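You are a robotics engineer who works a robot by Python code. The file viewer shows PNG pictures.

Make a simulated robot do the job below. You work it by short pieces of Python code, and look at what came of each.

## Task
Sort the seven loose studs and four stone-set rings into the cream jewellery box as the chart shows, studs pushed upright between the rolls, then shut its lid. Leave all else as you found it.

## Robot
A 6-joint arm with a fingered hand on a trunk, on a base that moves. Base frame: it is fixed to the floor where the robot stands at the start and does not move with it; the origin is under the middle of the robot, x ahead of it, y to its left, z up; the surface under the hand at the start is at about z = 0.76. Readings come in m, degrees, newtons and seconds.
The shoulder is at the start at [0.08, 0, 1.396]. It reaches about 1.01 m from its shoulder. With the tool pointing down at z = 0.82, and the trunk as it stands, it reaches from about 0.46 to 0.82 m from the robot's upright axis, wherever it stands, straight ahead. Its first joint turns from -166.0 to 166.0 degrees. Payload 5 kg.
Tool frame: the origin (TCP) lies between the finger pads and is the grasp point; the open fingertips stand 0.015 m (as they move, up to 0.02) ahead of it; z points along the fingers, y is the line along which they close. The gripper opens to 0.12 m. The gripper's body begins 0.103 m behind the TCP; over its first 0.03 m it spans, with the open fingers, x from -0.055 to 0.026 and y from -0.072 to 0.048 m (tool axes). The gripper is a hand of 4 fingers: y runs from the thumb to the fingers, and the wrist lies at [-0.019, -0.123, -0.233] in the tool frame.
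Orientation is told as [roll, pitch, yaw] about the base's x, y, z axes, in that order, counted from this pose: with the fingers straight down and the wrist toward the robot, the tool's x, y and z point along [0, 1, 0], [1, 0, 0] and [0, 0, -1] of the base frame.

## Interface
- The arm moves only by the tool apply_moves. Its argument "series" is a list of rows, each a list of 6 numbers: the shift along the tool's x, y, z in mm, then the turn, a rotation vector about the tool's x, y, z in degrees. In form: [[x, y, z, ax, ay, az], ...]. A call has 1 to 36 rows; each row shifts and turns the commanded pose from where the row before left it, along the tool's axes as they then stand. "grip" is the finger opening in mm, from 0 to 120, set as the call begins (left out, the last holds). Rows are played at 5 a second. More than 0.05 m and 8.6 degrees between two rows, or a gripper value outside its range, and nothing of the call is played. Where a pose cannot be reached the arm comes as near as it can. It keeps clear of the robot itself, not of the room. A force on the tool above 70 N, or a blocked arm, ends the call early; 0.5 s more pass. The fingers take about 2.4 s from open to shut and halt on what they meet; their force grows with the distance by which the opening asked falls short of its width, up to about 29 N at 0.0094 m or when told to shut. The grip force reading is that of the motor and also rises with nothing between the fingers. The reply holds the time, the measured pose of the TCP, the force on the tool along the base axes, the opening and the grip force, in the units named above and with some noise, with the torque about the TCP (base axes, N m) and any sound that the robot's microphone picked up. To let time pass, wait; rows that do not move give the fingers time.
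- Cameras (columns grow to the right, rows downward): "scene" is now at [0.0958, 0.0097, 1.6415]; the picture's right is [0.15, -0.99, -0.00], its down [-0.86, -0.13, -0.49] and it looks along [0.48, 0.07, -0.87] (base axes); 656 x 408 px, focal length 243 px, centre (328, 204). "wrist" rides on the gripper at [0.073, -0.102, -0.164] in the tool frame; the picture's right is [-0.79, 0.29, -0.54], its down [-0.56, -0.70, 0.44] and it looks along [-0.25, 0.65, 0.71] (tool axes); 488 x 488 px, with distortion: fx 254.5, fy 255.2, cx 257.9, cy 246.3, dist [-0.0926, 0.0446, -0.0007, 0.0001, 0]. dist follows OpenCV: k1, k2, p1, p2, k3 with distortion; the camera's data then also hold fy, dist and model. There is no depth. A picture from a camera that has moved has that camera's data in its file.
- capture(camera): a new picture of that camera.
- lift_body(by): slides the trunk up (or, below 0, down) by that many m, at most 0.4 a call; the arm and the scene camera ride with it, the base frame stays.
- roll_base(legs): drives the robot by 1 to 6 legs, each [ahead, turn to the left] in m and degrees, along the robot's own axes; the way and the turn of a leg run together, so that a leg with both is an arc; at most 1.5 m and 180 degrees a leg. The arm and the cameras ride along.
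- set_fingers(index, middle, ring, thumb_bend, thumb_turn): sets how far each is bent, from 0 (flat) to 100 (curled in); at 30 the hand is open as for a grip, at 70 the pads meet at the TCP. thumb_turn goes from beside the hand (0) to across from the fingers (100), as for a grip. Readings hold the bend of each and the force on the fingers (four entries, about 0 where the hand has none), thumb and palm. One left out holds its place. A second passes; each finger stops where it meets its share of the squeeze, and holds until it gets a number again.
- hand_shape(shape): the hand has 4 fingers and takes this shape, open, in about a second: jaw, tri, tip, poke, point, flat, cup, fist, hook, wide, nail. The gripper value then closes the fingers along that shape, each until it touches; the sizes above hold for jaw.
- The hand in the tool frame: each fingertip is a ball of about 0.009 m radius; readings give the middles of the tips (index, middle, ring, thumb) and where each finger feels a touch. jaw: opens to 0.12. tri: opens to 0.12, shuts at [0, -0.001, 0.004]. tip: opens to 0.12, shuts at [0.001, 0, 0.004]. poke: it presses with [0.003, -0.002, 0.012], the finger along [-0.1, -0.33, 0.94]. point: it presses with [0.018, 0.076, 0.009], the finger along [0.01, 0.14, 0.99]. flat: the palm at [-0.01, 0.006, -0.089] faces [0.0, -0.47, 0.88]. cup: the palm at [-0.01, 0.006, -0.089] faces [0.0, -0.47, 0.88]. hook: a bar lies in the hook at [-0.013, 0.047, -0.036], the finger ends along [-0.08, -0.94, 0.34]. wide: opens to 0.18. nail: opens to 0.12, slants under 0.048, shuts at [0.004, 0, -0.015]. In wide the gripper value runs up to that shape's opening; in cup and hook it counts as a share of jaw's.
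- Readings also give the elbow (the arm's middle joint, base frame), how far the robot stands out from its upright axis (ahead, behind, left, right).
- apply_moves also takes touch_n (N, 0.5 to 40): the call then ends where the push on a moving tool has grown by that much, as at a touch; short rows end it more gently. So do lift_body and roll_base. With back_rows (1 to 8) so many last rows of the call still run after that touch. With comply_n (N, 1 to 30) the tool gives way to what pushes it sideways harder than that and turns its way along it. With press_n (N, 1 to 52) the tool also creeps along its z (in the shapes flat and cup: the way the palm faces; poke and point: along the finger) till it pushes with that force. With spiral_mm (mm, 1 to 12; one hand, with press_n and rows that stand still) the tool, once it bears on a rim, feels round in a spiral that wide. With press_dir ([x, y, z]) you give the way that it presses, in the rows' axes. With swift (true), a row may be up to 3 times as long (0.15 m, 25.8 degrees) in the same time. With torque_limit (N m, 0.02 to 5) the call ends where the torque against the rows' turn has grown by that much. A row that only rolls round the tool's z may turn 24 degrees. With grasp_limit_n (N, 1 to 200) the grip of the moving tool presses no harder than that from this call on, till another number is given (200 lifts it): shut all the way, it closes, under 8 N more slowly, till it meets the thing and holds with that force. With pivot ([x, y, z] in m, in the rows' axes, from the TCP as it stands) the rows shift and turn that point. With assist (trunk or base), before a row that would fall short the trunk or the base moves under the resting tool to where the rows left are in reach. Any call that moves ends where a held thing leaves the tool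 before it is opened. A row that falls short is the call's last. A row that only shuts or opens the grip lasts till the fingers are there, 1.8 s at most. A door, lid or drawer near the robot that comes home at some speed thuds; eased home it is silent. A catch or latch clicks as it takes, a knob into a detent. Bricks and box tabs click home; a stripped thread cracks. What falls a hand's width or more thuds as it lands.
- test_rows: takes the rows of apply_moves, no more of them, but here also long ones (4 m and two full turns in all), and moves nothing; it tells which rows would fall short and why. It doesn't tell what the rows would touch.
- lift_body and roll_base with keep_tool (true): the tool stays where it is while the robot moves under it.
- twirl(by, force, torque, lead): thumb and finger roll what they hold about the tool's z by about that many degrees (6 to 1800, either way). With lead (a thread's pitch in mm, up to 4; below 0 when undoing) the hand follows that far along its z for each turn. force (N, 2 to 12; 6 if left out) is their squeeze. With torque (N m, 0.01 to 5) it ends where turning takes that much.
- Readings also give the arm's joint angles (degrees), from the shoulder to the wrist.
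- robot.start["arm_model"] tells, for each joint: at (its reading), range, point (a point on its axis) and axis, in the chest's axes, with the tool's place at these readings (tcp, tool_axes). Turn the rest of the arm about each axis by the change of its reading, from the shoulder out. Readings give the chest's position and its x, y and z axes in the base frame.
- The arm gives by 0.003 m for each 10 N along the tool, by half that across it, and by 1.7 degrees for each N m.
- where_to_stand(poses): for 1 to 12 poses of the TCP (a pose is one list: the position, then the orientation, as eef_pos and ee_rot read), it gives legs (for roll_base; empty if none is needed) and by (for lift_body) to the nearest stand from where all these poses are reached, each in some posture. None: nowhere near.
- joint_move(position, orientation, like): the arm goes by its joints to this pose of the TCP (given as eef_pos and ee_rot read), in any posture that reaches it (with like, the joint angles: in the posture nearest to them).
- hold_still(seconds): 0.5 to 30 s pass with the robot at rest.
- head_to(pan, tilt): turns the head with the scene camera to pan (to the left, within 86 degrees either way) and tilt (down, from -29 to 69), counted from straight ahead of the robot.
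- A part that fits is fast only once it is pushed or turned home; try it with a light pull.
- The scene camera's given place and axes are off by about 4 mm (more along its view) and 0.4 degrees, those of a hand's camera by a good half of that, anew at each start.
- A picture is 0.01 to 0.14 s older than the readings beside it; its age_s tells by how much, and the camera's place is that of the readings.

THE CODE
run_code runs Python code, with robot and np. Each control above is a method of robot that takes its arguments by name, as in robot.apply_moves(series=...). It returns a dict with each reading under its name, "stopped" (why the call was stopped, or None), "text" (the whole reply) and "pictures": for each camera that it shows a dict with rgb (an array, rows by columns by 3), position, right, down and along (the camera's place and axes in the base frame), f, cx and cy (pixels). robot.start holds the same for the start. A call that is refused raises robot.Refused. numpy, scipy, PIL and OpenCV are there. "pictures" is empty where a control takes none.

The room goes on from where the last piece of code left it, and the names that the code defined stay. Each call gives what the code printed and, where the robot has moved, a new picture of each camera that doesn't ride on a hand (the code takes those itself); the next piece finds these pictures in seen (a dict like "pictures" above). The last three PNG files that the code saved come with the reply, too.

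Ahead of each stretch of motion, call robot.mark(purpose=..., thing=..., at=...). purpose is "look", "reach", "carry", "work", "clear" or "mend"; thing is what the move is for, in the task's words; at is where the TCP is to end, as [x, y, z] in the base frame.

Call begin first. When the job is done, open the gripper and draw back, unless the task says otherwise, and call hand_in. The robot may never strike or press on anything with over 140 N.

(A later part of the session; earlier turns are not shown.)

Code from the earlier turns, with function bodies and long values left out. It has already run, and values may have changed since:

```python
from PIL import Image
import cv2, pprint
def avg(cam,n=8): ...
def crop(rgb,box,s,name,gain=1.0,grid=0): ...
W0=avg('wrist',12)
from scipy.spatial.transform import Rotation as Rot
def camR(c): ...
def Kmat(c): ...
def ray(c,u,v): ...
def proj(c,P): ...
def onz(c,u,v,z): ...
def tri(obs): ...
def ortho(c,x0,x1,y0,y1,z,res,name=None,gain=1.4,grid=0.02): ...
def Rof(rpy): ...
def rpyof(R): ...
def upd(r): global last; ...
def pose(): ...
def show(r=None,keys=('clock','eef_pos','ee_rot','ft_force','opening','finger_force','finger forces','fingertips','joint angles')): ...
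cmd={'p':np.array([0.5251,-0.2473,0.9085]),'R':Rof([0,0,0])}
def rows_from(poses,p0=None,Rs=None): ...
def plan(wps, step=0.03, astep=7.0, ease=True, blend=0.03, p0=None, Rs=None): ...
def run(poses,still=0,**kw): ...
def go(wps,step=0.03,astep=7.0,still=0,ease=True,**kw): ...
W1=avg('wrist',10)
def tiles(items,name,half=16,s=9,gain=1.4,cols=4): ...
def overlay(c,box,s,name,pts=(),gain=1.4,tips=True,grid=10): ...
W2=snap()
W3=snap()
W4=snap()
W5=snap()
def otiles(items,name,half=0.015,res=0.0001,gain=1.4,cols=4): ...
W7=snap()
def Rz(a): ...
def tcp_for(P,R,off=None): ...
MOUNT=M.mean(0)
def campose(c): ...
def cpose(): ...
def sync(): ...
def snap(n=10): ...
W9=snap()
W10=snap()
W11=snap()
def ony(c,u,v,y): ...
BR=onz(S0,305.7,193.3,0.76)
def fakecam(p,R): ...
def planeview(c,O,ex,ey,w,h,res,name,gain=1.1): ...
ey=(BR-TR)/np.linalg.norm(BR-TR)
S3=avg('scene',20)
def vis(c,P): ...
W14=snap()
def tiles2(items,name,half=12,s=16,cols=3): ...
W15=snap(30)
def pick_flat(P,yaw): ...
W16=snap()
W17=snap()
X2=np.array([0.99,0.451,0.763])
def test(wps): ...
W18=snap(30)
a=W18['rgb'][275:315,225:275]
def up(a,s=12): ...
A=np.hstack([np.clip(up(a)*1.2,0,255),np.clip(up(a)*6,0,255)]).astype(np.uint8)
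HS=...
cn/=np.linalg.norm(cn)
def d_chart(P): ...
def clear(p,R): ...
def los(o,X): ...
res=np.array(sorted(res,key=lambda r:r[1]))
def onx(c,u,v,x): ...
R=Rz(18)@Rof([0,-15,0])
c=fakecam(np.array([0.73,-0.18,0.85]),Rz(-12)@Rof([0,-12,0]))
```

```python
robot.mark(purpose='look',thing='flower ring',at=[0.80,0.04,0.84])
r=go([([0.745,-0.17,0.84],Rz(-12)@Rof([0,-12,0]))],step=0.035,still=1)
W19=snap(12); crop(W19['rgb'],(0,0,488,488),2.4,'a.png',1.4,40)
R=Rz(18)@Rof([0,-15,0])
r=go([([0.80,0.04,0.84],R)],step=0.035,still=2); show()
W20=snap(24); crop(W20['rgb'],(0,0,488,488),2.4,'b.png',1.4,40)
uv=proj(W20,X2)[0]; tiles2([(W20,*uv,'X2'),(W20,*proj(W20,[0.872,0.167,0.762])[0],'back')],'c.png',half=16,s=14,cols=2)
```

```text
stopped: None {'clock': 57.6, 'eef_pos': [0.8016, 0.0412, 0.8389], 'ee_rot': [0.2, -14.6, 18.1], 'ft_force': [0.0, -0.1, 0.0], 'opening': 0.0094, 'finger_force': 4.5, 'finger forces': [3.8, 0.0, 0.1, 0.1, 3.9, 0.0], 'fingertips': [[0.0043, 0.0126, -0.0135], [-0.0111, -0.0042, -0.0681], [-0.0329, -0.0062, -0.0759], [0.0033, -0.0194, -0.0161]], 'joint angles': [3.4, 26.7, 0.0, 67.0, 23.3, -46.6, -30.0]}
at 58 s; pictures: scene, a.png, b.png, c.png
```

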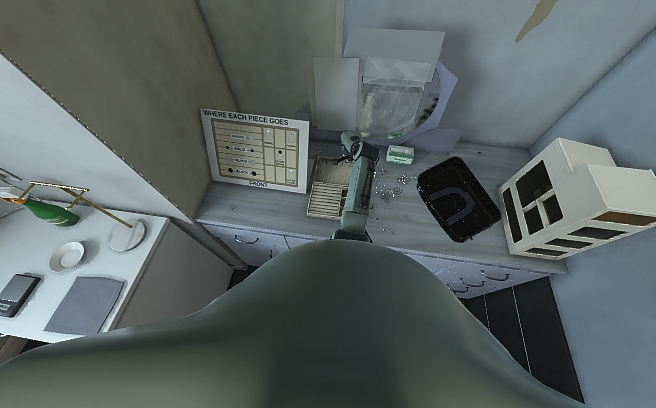

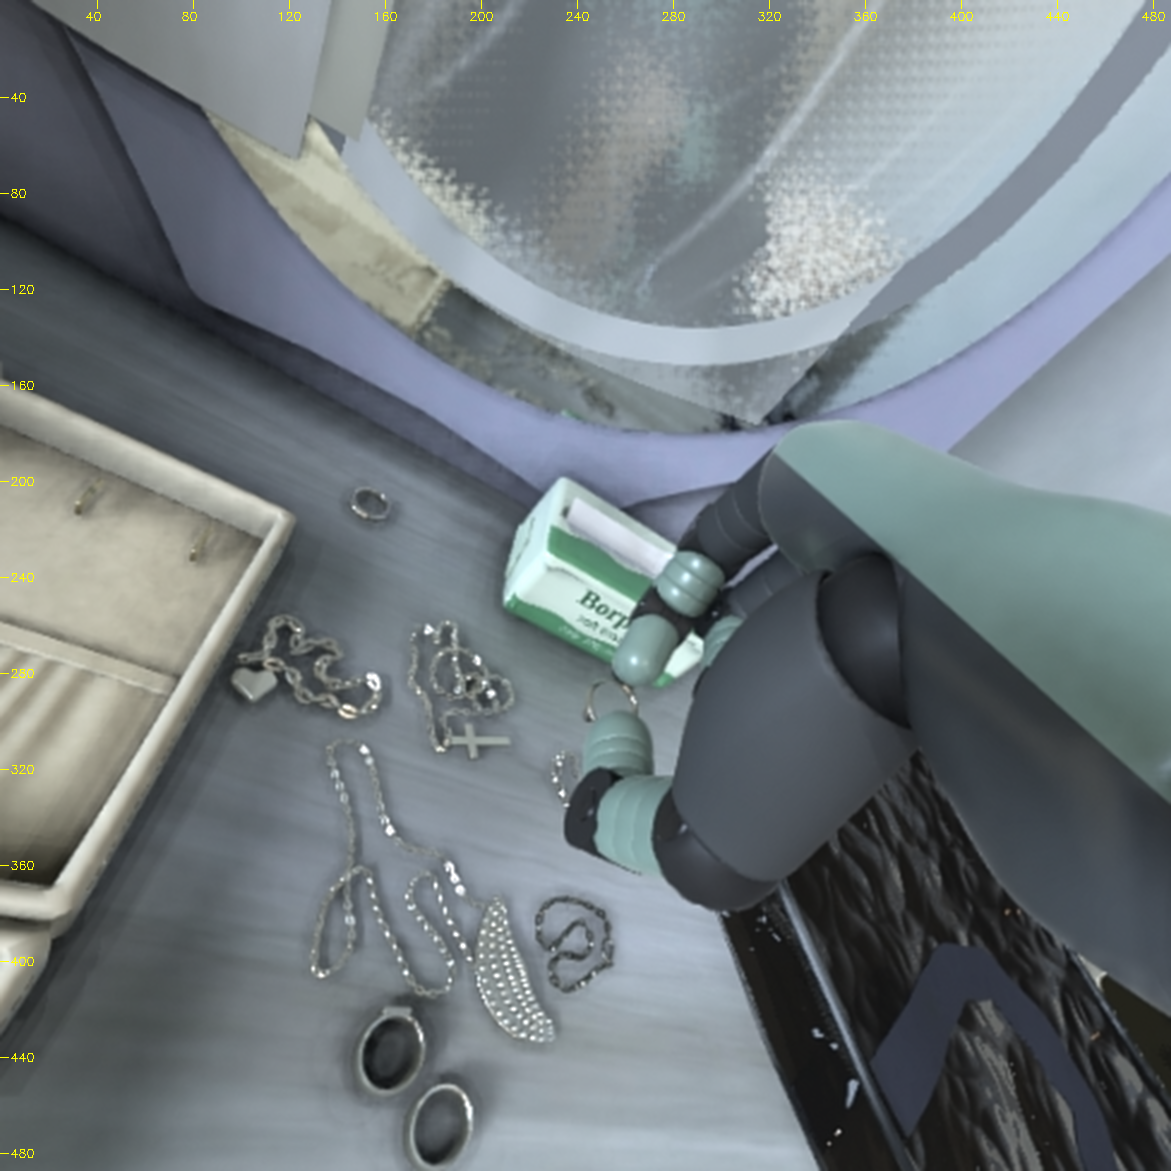

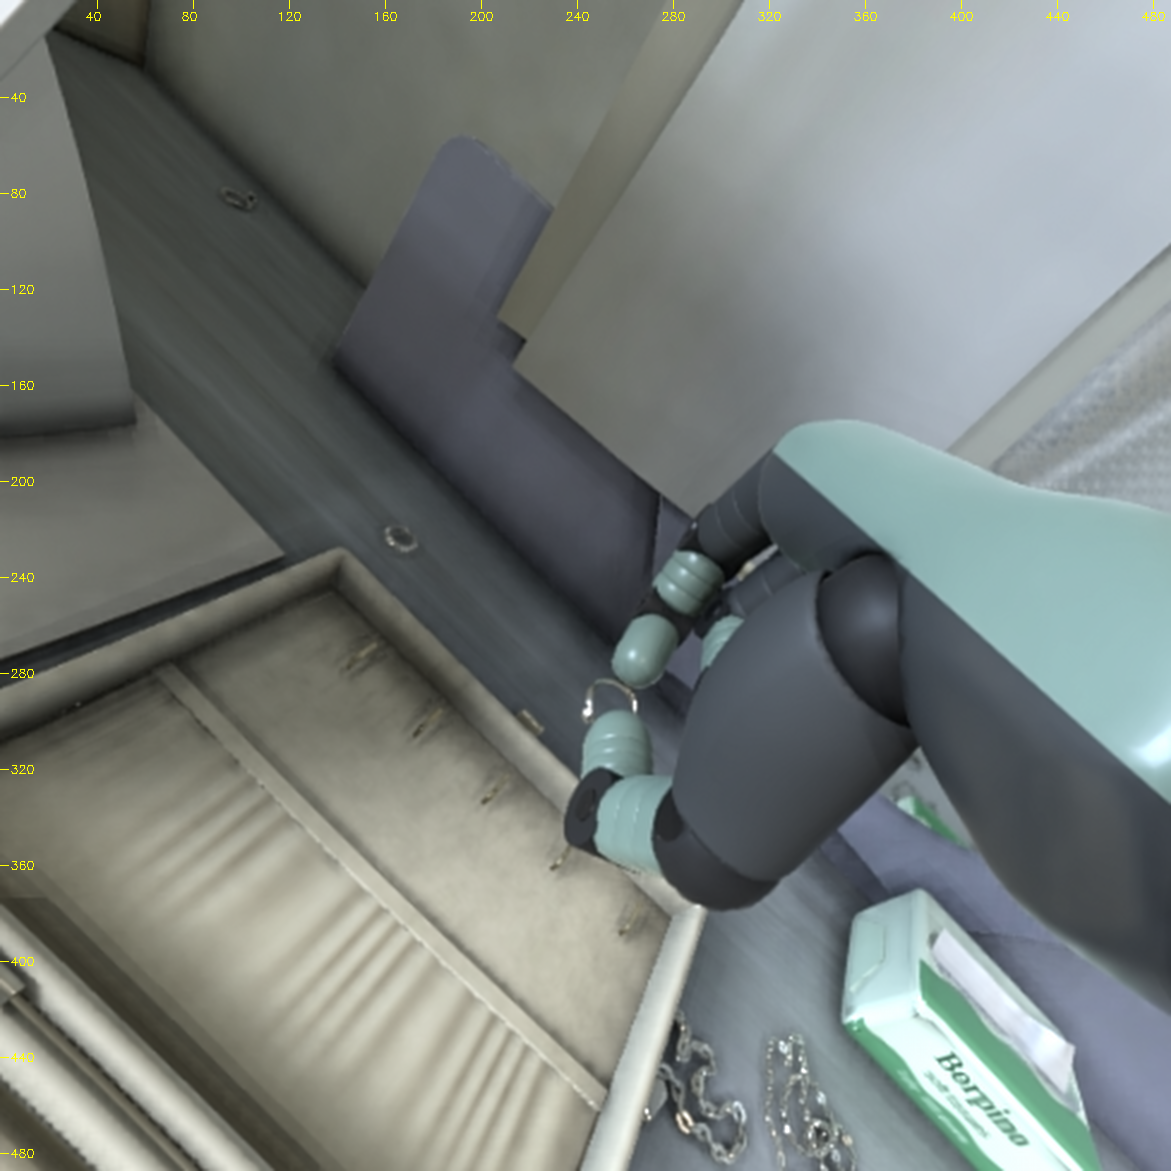

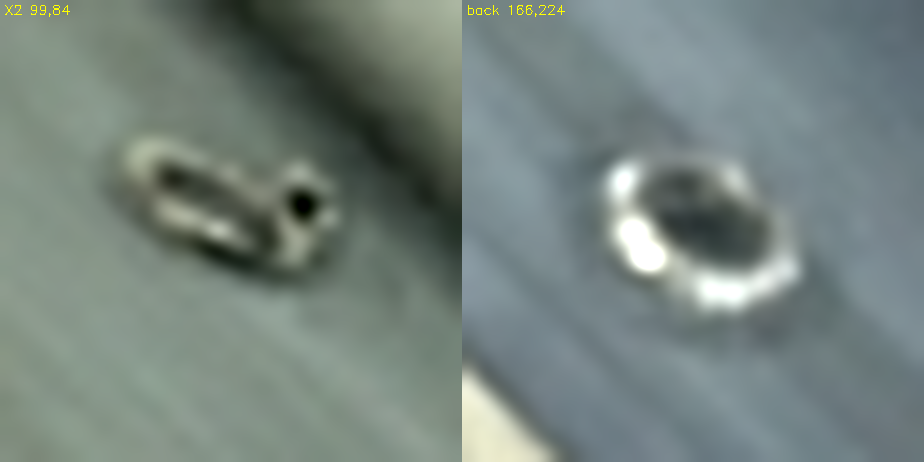

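```python
print(tri([(W15,243.5,23.5),(W20,97,84)]), onz(W20,96.5,83,0.7625), onz(W20,104,82.5,0.765))
robot.mark(purpose='carry',thing='clear stone ring',at=[0.553,-0.039,0.7805])
R=Rof([0,0,0])
r=go([([0.58,-0.03,0.825],R),([0.553,-0.039,0.792],R)],step=0.03,still=3); show(); print(r.get('touch'))
W21=snap(); print(W21['tp'],rpyof(W21['tR'])); overlay(W21,(190,230,330,380),7,'a.png',tips=False)
ortho(W21,0.50,0.68,-0.07,0.17,0.7818,0.0002,'b.png',gain=1.2,grid=0.01);
```

```text
(array([0.9953, 0.459 , 0.7585]), [array([-0.4, -0.2]), array([0.7, 0.2])]) [0.9887 0.4545 0.7625] [1.0032 0.4562 0.765 ]
stopped: None {'clock': 60.4, 'eef_pos': [0.5533, -0.0389, 0.7901], 'ee_rot': [-0.2, 0.5, 0.1], 'ft_force': [-0.4, -0.1, -1.2], 'opening': 0.0094, 'finger_force': 4.5, 'finger forces': [3.7, 0.0, 0.1, 0.0, 3.9, 0.0], 'fingertips': [[0.0043, 0.0126, -0.0135], [-0.0111, -0.0042, -0.0681], [-0.0329, -0.0062, -0.0759], [0.0033, -0.0194, -0.0161]], 'joint angles': [9.2, -3.1, 0.0, 105.9, 5.8, -66.6, -9.8]}
[[0.0053, 0.0075, -0.0056], None, None, [0.0038, -0.0127, -0.0057]]
[ 0.5531 -0.0381  0.7895] [-0.2474  0.469   0.0083]
at 60 s; pictures: scene, a.png, b.png
```

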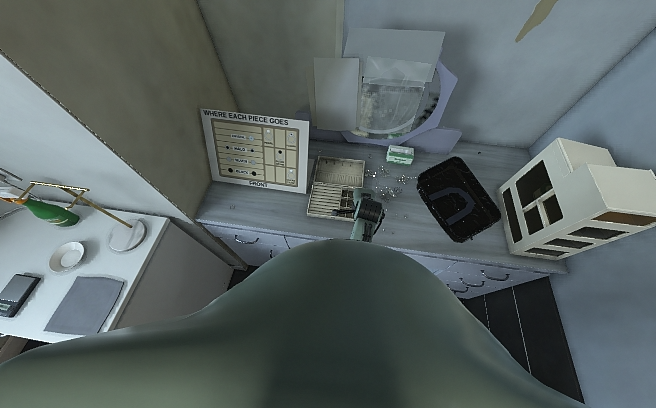

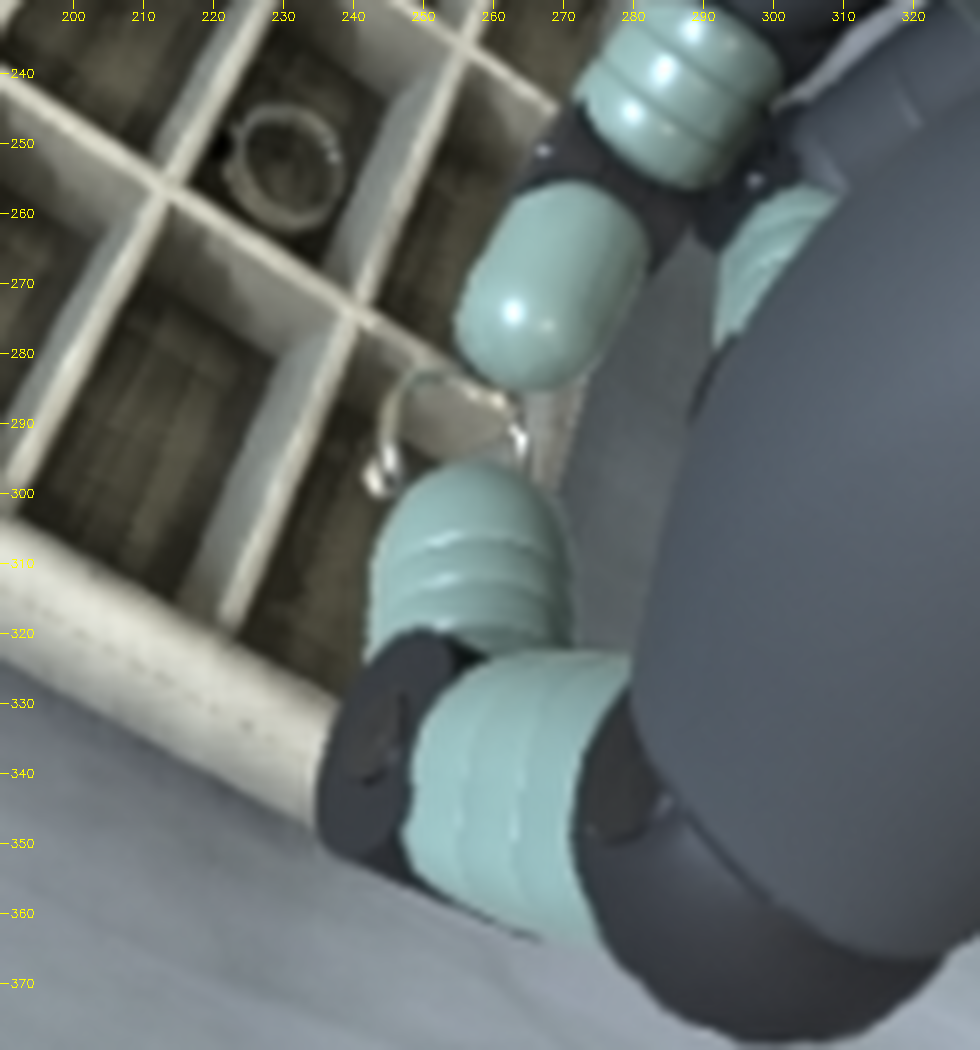

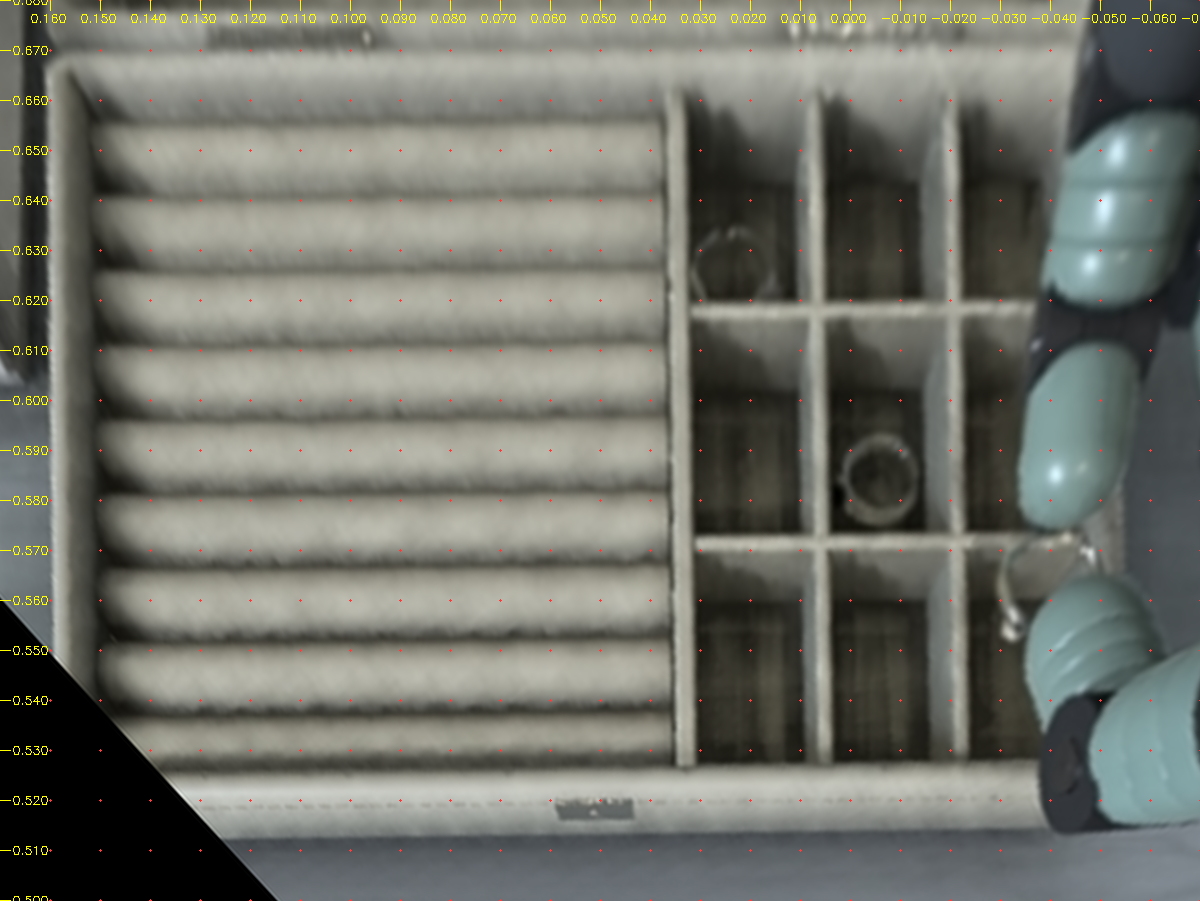

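```python
d=np.array([0.0,-0.0020,-0.010])
r=go([(cmd['p']+d*[1,1,0.5],R),(cmd['p']+d,R)],step=0.004,ease=False,touch_n=2.0,still=1); show(); print(cpose()[0])
Wt=snap(4); overlay(Wt,(190,230,330,380),6,'a.png',tips=False)
robot.mark(purpose='clear',thing='clear stone ring',at=[0.553,-0.04,0.80])
r=run([],still=2,grip=16); show()
r=go([(cmd['p']+[0,0,0.018],R),([0.555,-0.07,0.815],R)],step=0.015,still=1); show()
W22=snap(16); crop(W22['rgb'],(0,0,488,488),2.4,'b.png',1.4,40)
```

```text
stopped: None {'clock': 61.5, 'eef_pos': [0.5535, -0.0403, 0.7815], 'ee_rot': [-0.1, 0.5, 0.1], 'ft_force': [-0.2, 0.2, 0.0], 'opening': 0.0094, 'finger_force': 4.8, 'finger forces': [3.8, 0.1, 0.0, 0.1, 3.8, 0.0], 'fingertips': [[0.0043, 0.0126, -0.0135], [-0.0111, -0.0042, -0.0681], [-0.0329, -0.0062, -0.0759], [0.0033, -0.0194, -0.0161]], 'joint angles': [9.5, -3.2, 0.0, 104.3, 6.1, -65.1, -10.3]}
[ 0.553  -0.0406  0.7824]
stopped: None {'clock': 62.8, 'eef_pos': [0.5535, -0.0402, 0.7815], 'ee_rot': [-0.2, 0.5, 0.1], 'ft_force': [-0.2, 0.0, -0.5], 'opening': 0.0157, 'finger_force': 0.1, 'finger forces': [0.0, 0.1, 0.0, 0.1, 0.1, 0.0], 'fingertips': [[0.0039, 0.0162, -0.0136], [-0.0111, -0.0035, -0.0566], [-0.0331, -0.0079, -0.0663], [0.0027, -0.018, -0.0163]], 'joint angles': [9.5, -3.2, 0.0, 104.3, 6.1, -65.0, -10.3]}
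stopped: None {'clock': 64.3, 'eef_pos': [0.5567, -0.0684, 0.8133], 'ee_rot': [-0.1, 0.5, 0.1], 'ft_force': [0.9, 0.2, -0.7], 'opening': 0.0156, 'finger_force': 0.2, 'finger forces': [0.0, 0.0, 0.0, 0.0, 0.1, 0.0], 'fingertips': [[0.0039, 0.0162, -0.0136], [-0.0104, -0.0059, -0.0566], [-0.0331, -0.0079, -0.0663], [0.0027, -0.018, -0.0163]], 'joint angles': [13.9, -1.5, 0.0, 108.1, 8.6, -71.0, -14.2]}
at 64 s; pictures: scene, a.png, b.png
```

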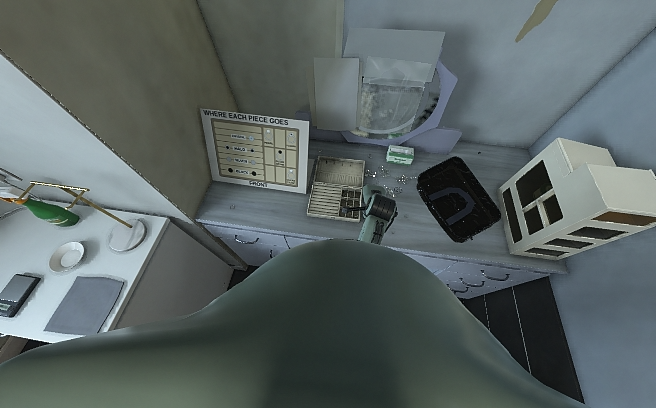

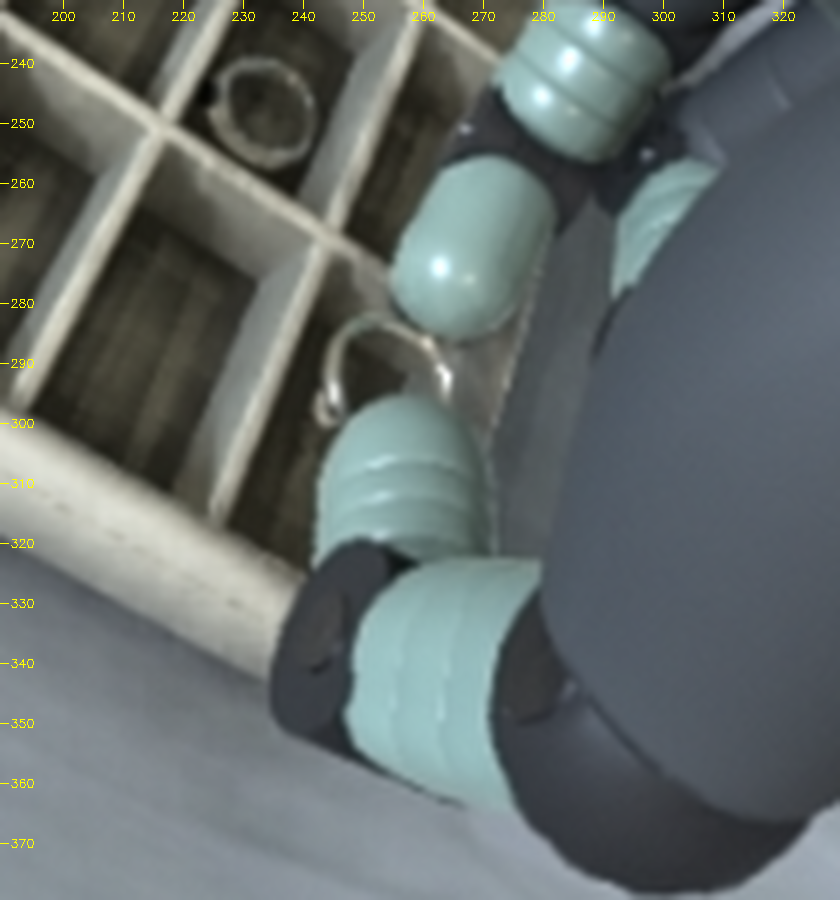

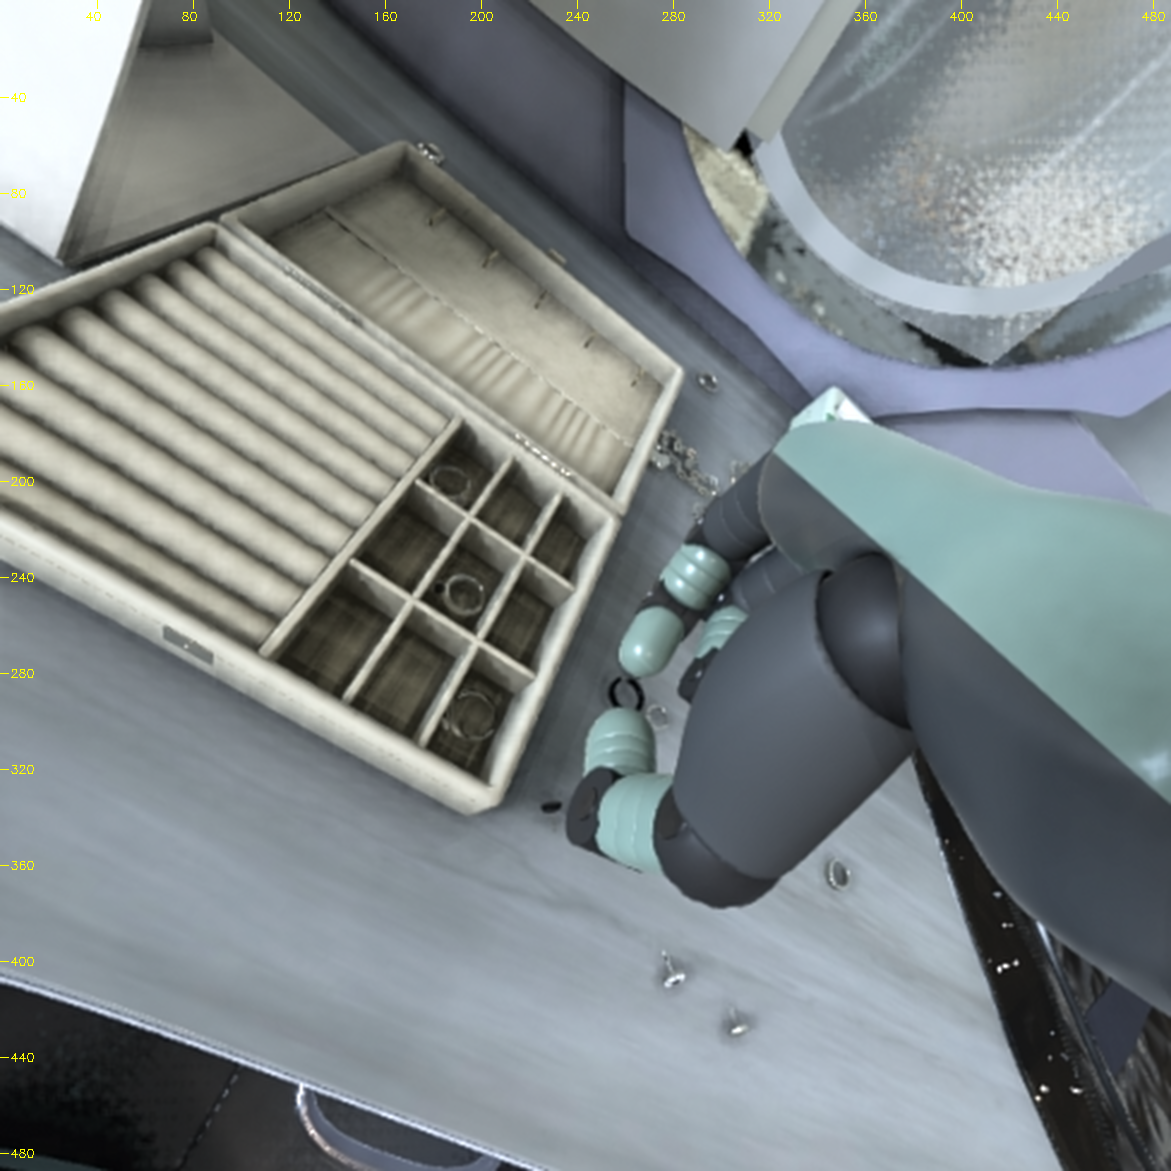

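```python
ST={'black1':(0.540,-0.080),'silv1':(0.549,-0.100),'black2':(0.550,-0.125),'halo1':(0.596,-0.157),'crys':(0.578,-0.198),'halo2':(0.505,-0.153),'silv2':(0.498,-0.189)}
VV={'W2':W2,'W3':W3,'W5':W5,'W7':W7,'W9':W9,'W11':W11,'W15':W15,'W16':W16,'W22':W22,'W4':W4,'W10':W10,'W17':W17}
use={'black1':['W9','W5','W11','W16'],'silv1':['W9','W5','W11','W16'],'black2':['W3','W5','W11','W16'],'halo1':['W3','W9','W11','W16'],'crys':['W3','W9','W11','W15'],'halo2':['W3','W9','W2','W22'],'silv2':['W3','W9','W2','W22']}
it=lambda ks:[(VV[v],*ST[k],0.764,k+' '+v) for k in ks for v in use[k]]
otiles(it(['black1','silv1','black2','halo1']),'a.png',gain=1.6)
otiles(it(['crys','halo2','silv2']),'b.png',gain=1.6)
for k,c in VV.items(): print(k,np.array(c['position']))
```

```text
W2 [ 0.4649 -0.2098  0.931 ]
W3 [ 0.4641 -0.2099  0.9181]
W5 [0.5317 0.0837 0.9799]
W7 [0.52   0.0714 0.9839]
W9 [ 0.401  -0.2031  0.9197]
W11 [ 0.5146 -0.0059  0.979 ]
W15 [ 0.5315 -0.1174  0.9488]
W16 [ 0.5348 -0.1145  0.9188]
W22 [0.4553 0.0027 0.9788]
W4 [ 0.4643 -0.2096  0.9182]
W10 [0.493  0.0615 0.951 ]
W17 [0.451  0.0363 0.9574]
at 64 s; pictures: a.png, b.png
```

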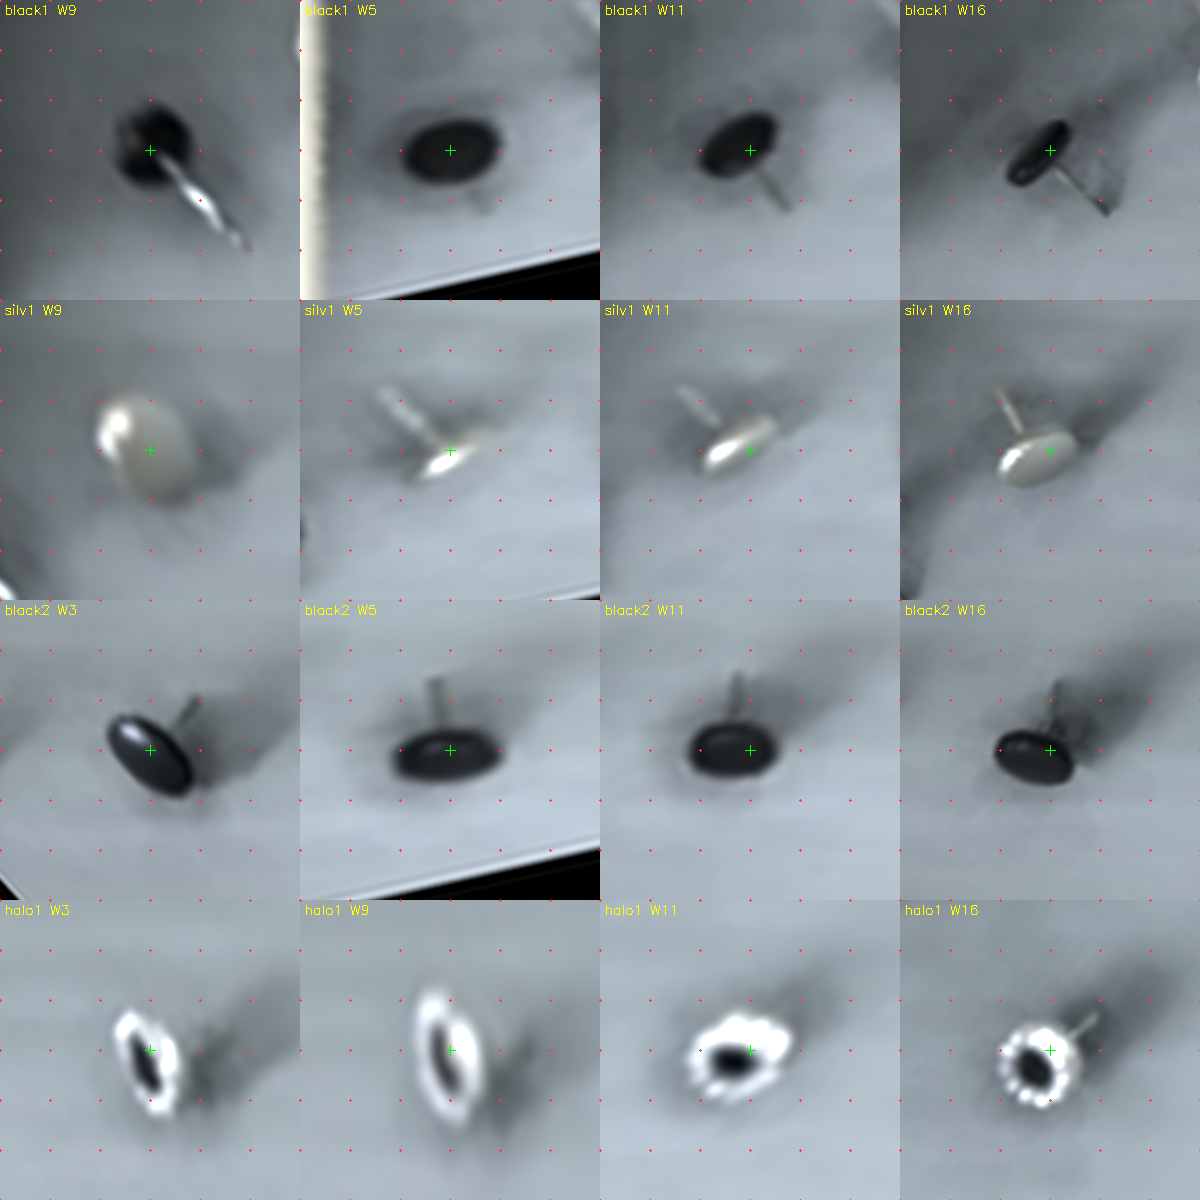

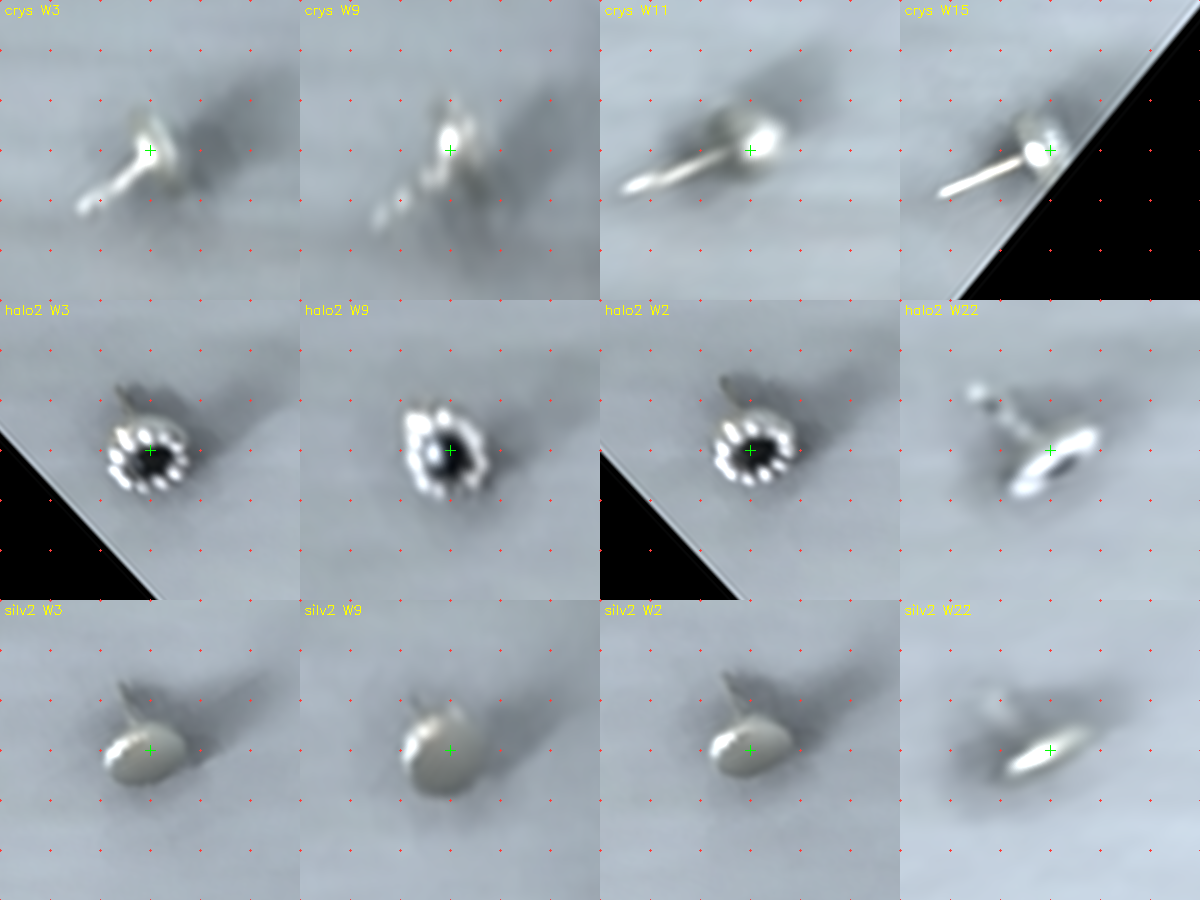

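```python
def tile2uv(c,X0,Y0,z,col,row,half=0.015,res=0.0001):
    return proj(c,[X0+half-row*res,Y0+half-col*res,z])[0]
obs={'black1':[('W16',(140,153),(209,213)),('W11',(138,146),(190,210)),('W9',(153,146),(247,250)),('W5',(153,152),(186,210))],
'silv1':[('W16',(138,157),(99,89)),('W11',(138,147),(81,88)),('W5',(149,160),(82,92))],
'black2':[('W16',(135,158),(158,82)),('W3',(151,156),(196,97)),('W5',(147,155),(135,80)),('W11',(133,151),(138,73))],
'halo1':[('W16',(142,163),(197,116)),('W3',(149,162),(228,140))],
'crys':[('W15',(141,148),(40,195)),('W3',(156,152),(80,209)),('W11',(153,142),(24,190)),('W9',(156,143),(76,222))],
'halo2':[('W3',(149,155),(118,88)),('W22',(153,161),(70,88)),('W2',(154,148),(123,78))],
'silv2':[('W3',(145,154),(122,83)),('W2',(151,148),(125,75)),('W22',(148,152),(88,95))]}
SP={}
for k,L in obs.items():
    A=[];H=[]
    for v,h,t in L:
        c=VV[v]; Hh=onz(c,*tile2uv(c,*ST[k],0.764,*h),0.7638); T=onz(c,*tile2uv(c,*ST[k],0.764,*t),0.7604); d=T-Hh
        A.append((np.degrees(np.arctan2(d[1],d[0])),np.hypot(d[0],d[1])*1000)); H.append(Hh)
    A=np.array(A); SP[k]=(np.mean(H,0),A[:,0].mean()); print(k,np.mean(H,0),A.round(1).tolist())
def Ry_t(a): return Rot.from_euler('y',a,degrees=True).as_matrix()
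def Rpick(phi,s,al): return Rof([0,0,phi-90*s])@Ry_t(s*al)
# check: tool z leans toward the post
print(Rpick(0,1,28)[:,2],Rpick(0,-1,28)[:,2])
for k,(H,phi) in SP.items():
    for s in (1,-1):
        yaw=(phi-90*s+180)%360-180; R=Rpick(phi,s,28)
        t=test([(H+[0,0,0.06],Rof([0,0,yaw/2])),(H+[0,0,0.03],R),(H+[0,0,-0.004],R)])
        print(k,s,round(yaw),t.split('fingertips')[0][:330].replace('\n',' | '))
# middle finger knuckle in the tool frame
for uv in [(283,287),(290,292),(289,272)]:
    d=W3['tR'].T@ray(W3,*uv); print(MOUNT+d*((-0.011-MOUNT[0])/d[0]))
```

```text
black1 [ 0.5401 -0.0796  0.7638] [[-133.8, 8.7], [-133.4, 8.9], [-137.6, 10.3], [-134.2, 8.3]]
silv1 [ 0.5486 -0.0992  0.7638] [[30.9, 8.5], [33.5, 7.8], [28.7, 8.2]]
black2 [ 0.5495 -0.1242  0.7638] [[-17.5, 8.5], [-19.0, 8.4], [-14.6, 8.2], [-15.6, 8.8]]
halo1 [ 0.5949 -0.1565  0.7638] [[-46.9, 9.0], [-53.4, 8.6]]
crys [ 0.5785 -0.1982  0.7638] [[114.0, 9.7], [112.5, 8.7], [111.0, 10.8], [116.9, 9.3]]
halo2 [ 0.5046 -0.1532  0.7638] [[29.8, 8.9], [36.1, 10.1], [28.4, 9.1]]
silv2 [ 0.4979 -0.1888  0.7638] [[19.4, 8.5], [20.7, 8.7], [25.4, 7.2]]
[ 0.4695  0.     -0.8829] [ 0.4695 -0.     -0.8829]
black1 1 135 would fall short: row 2, 3 (row 2: joint 5 at its end (1 is at the shoulder); short by 0.015 m and 42.0 degrees; the last pose is in reach with the trunk moved by -0.05 m; with assist the robot looks for a place from which the rows are in reach) | 
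black1 -1 -45 every row is in reach | 
silv1 1 -59 every row is in reach | 
silv1 -1 121 every row is in reach | 
black2 1 -107 every row is in reach | 
black2 -1 73 every row is in reach | 
halo1 1 -140 every row is in reach | 
halo1 -1 40 every row is in reach | 
crys 1 24 every row is in reach | 
crys -1 -156 would fall short: row 2, 3 (row 2: the arm is stretched; short by 0.007 m and 17.0 degrees; no clear posture reaches the last pose from here; it does with the base 0.45 m ahead and 0.0 to the left and the trunk moved by 0.15; it does with the tool turned by [-12.0, -26.0, -10.0] degrees about the base axes; with assist the robot
halo2 1 -59 every row is in reach | 
halo2 -1 121 would fall short: row 2 (row 2: joint 5 at its end (1 is at the shoulder); short by 0.005 m and 13.0 degrees; another posture of the arm reaches the last pose; with assist the robot looks for a place from which the rows are in reach) | 
silv2 1 -68 every row is in reach | 
silv2 -1 112 every row is in reach | 
[-0.011   0.0117 -0.0196]
[-0.011   0.0023 -0.0314]
[-0.011   0.0256 -0.0225]
at 64 s; pictures: scene
```

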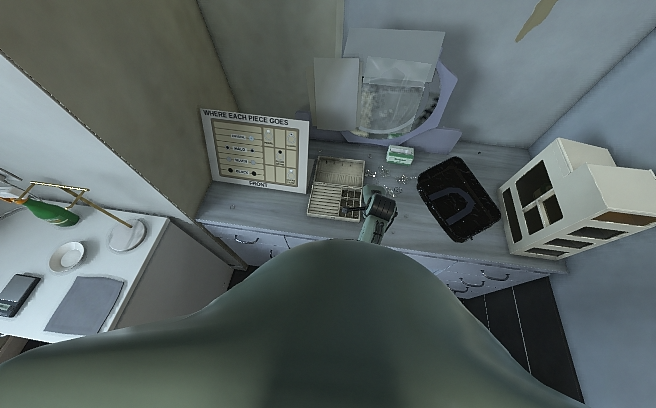

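```python
def tool_on_z(c,u,v,zt):
    d=c['tR'].T@ray(c,u,v); return MOUNT+d*((zt-MOUNT[2])/d[2])
for uv in [(261.3,269),(265,272.7),(269.5,275.7)]: print(tool_on_z(W1,*uv,-0.0065))
NAIL=np.array([0.002,0.0015,-0.0062])  # nail centre, camera-consistent tool axes
def pick_pose(H,phi,s,al,n=-0.0015,h=0.0028):
    R=Rpick(phi,s,al); u=np.array([np.cos(np.radians(phi)),np.sin(np.radians(phi)),0])
    N=np.array([H[0],H[1],0.760+h])+u*n
    return N-R@NAIL,R
H,phi=SP['silv2']; g,R=pick_pose(H,phi,1,28); print(g,rpyof(R))
sync()
robot.mark(purpose='reach',thing='silver stud',at=list(g))
r=go([(g+[0.005,0.02,0.05],Rot.from_matrix(R).as_matrix()),(g+[0,0,0.016],R)],step=0.025,astep=7,grip=20,still=3); show()
A1=snap(16); crop(A1['rgb'],(0,0,488,488),2.4,'a.png',1.4,40); print(A1['tp'],rpyof(A1['tR']))
overlay(A1,(215,245,305,335),10,'b.png',tips=False,pts=[H,A1['tp']+A1['tR']@NAIL])
otiles([(A1,*H[:2],0.7638,'A1')],'c.png',cols=1,half=0.02)
```

```text
[ 0.006   0.0248 -0.0065]
[ 0.0017  0.0238 -0.0065]
[-0.0031  0.0238 -0.0065]
[ 0.497  -0.1876  0.7564] [ 28.       0.     -68.1498]
stopped: None {'clock': 67.8, 'eef_pos': [0.497, -0.1862, 0.773], 'ee_rot': [27.9, 0.3, -67.9], 'ft_force': [-0.5, -0.2, -0.9], 'opening': 0.018, 'finger_force': 0.1, 'finger forces': [0.0, 0.0, 0.0, 0.0, 0.1, 0.0], 'fingertips': [[0.0038, 0.0191, -0.0145], [-0.0104, -0.0059, -0.0566], [-0.0331, -0.0079, -0.0663], [0.0035, -0.0192, -0.0167]], 'joint angles': [25.4, -13.9, 0.0, 106.7, -9.9, -48.8, 55.7]}
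[ 0.4979 -0.1875  0.7734] [ 27.9019   0.1392 -67.9166]
at 68 s; pictures: scene, a.png, b.png, c.png
```

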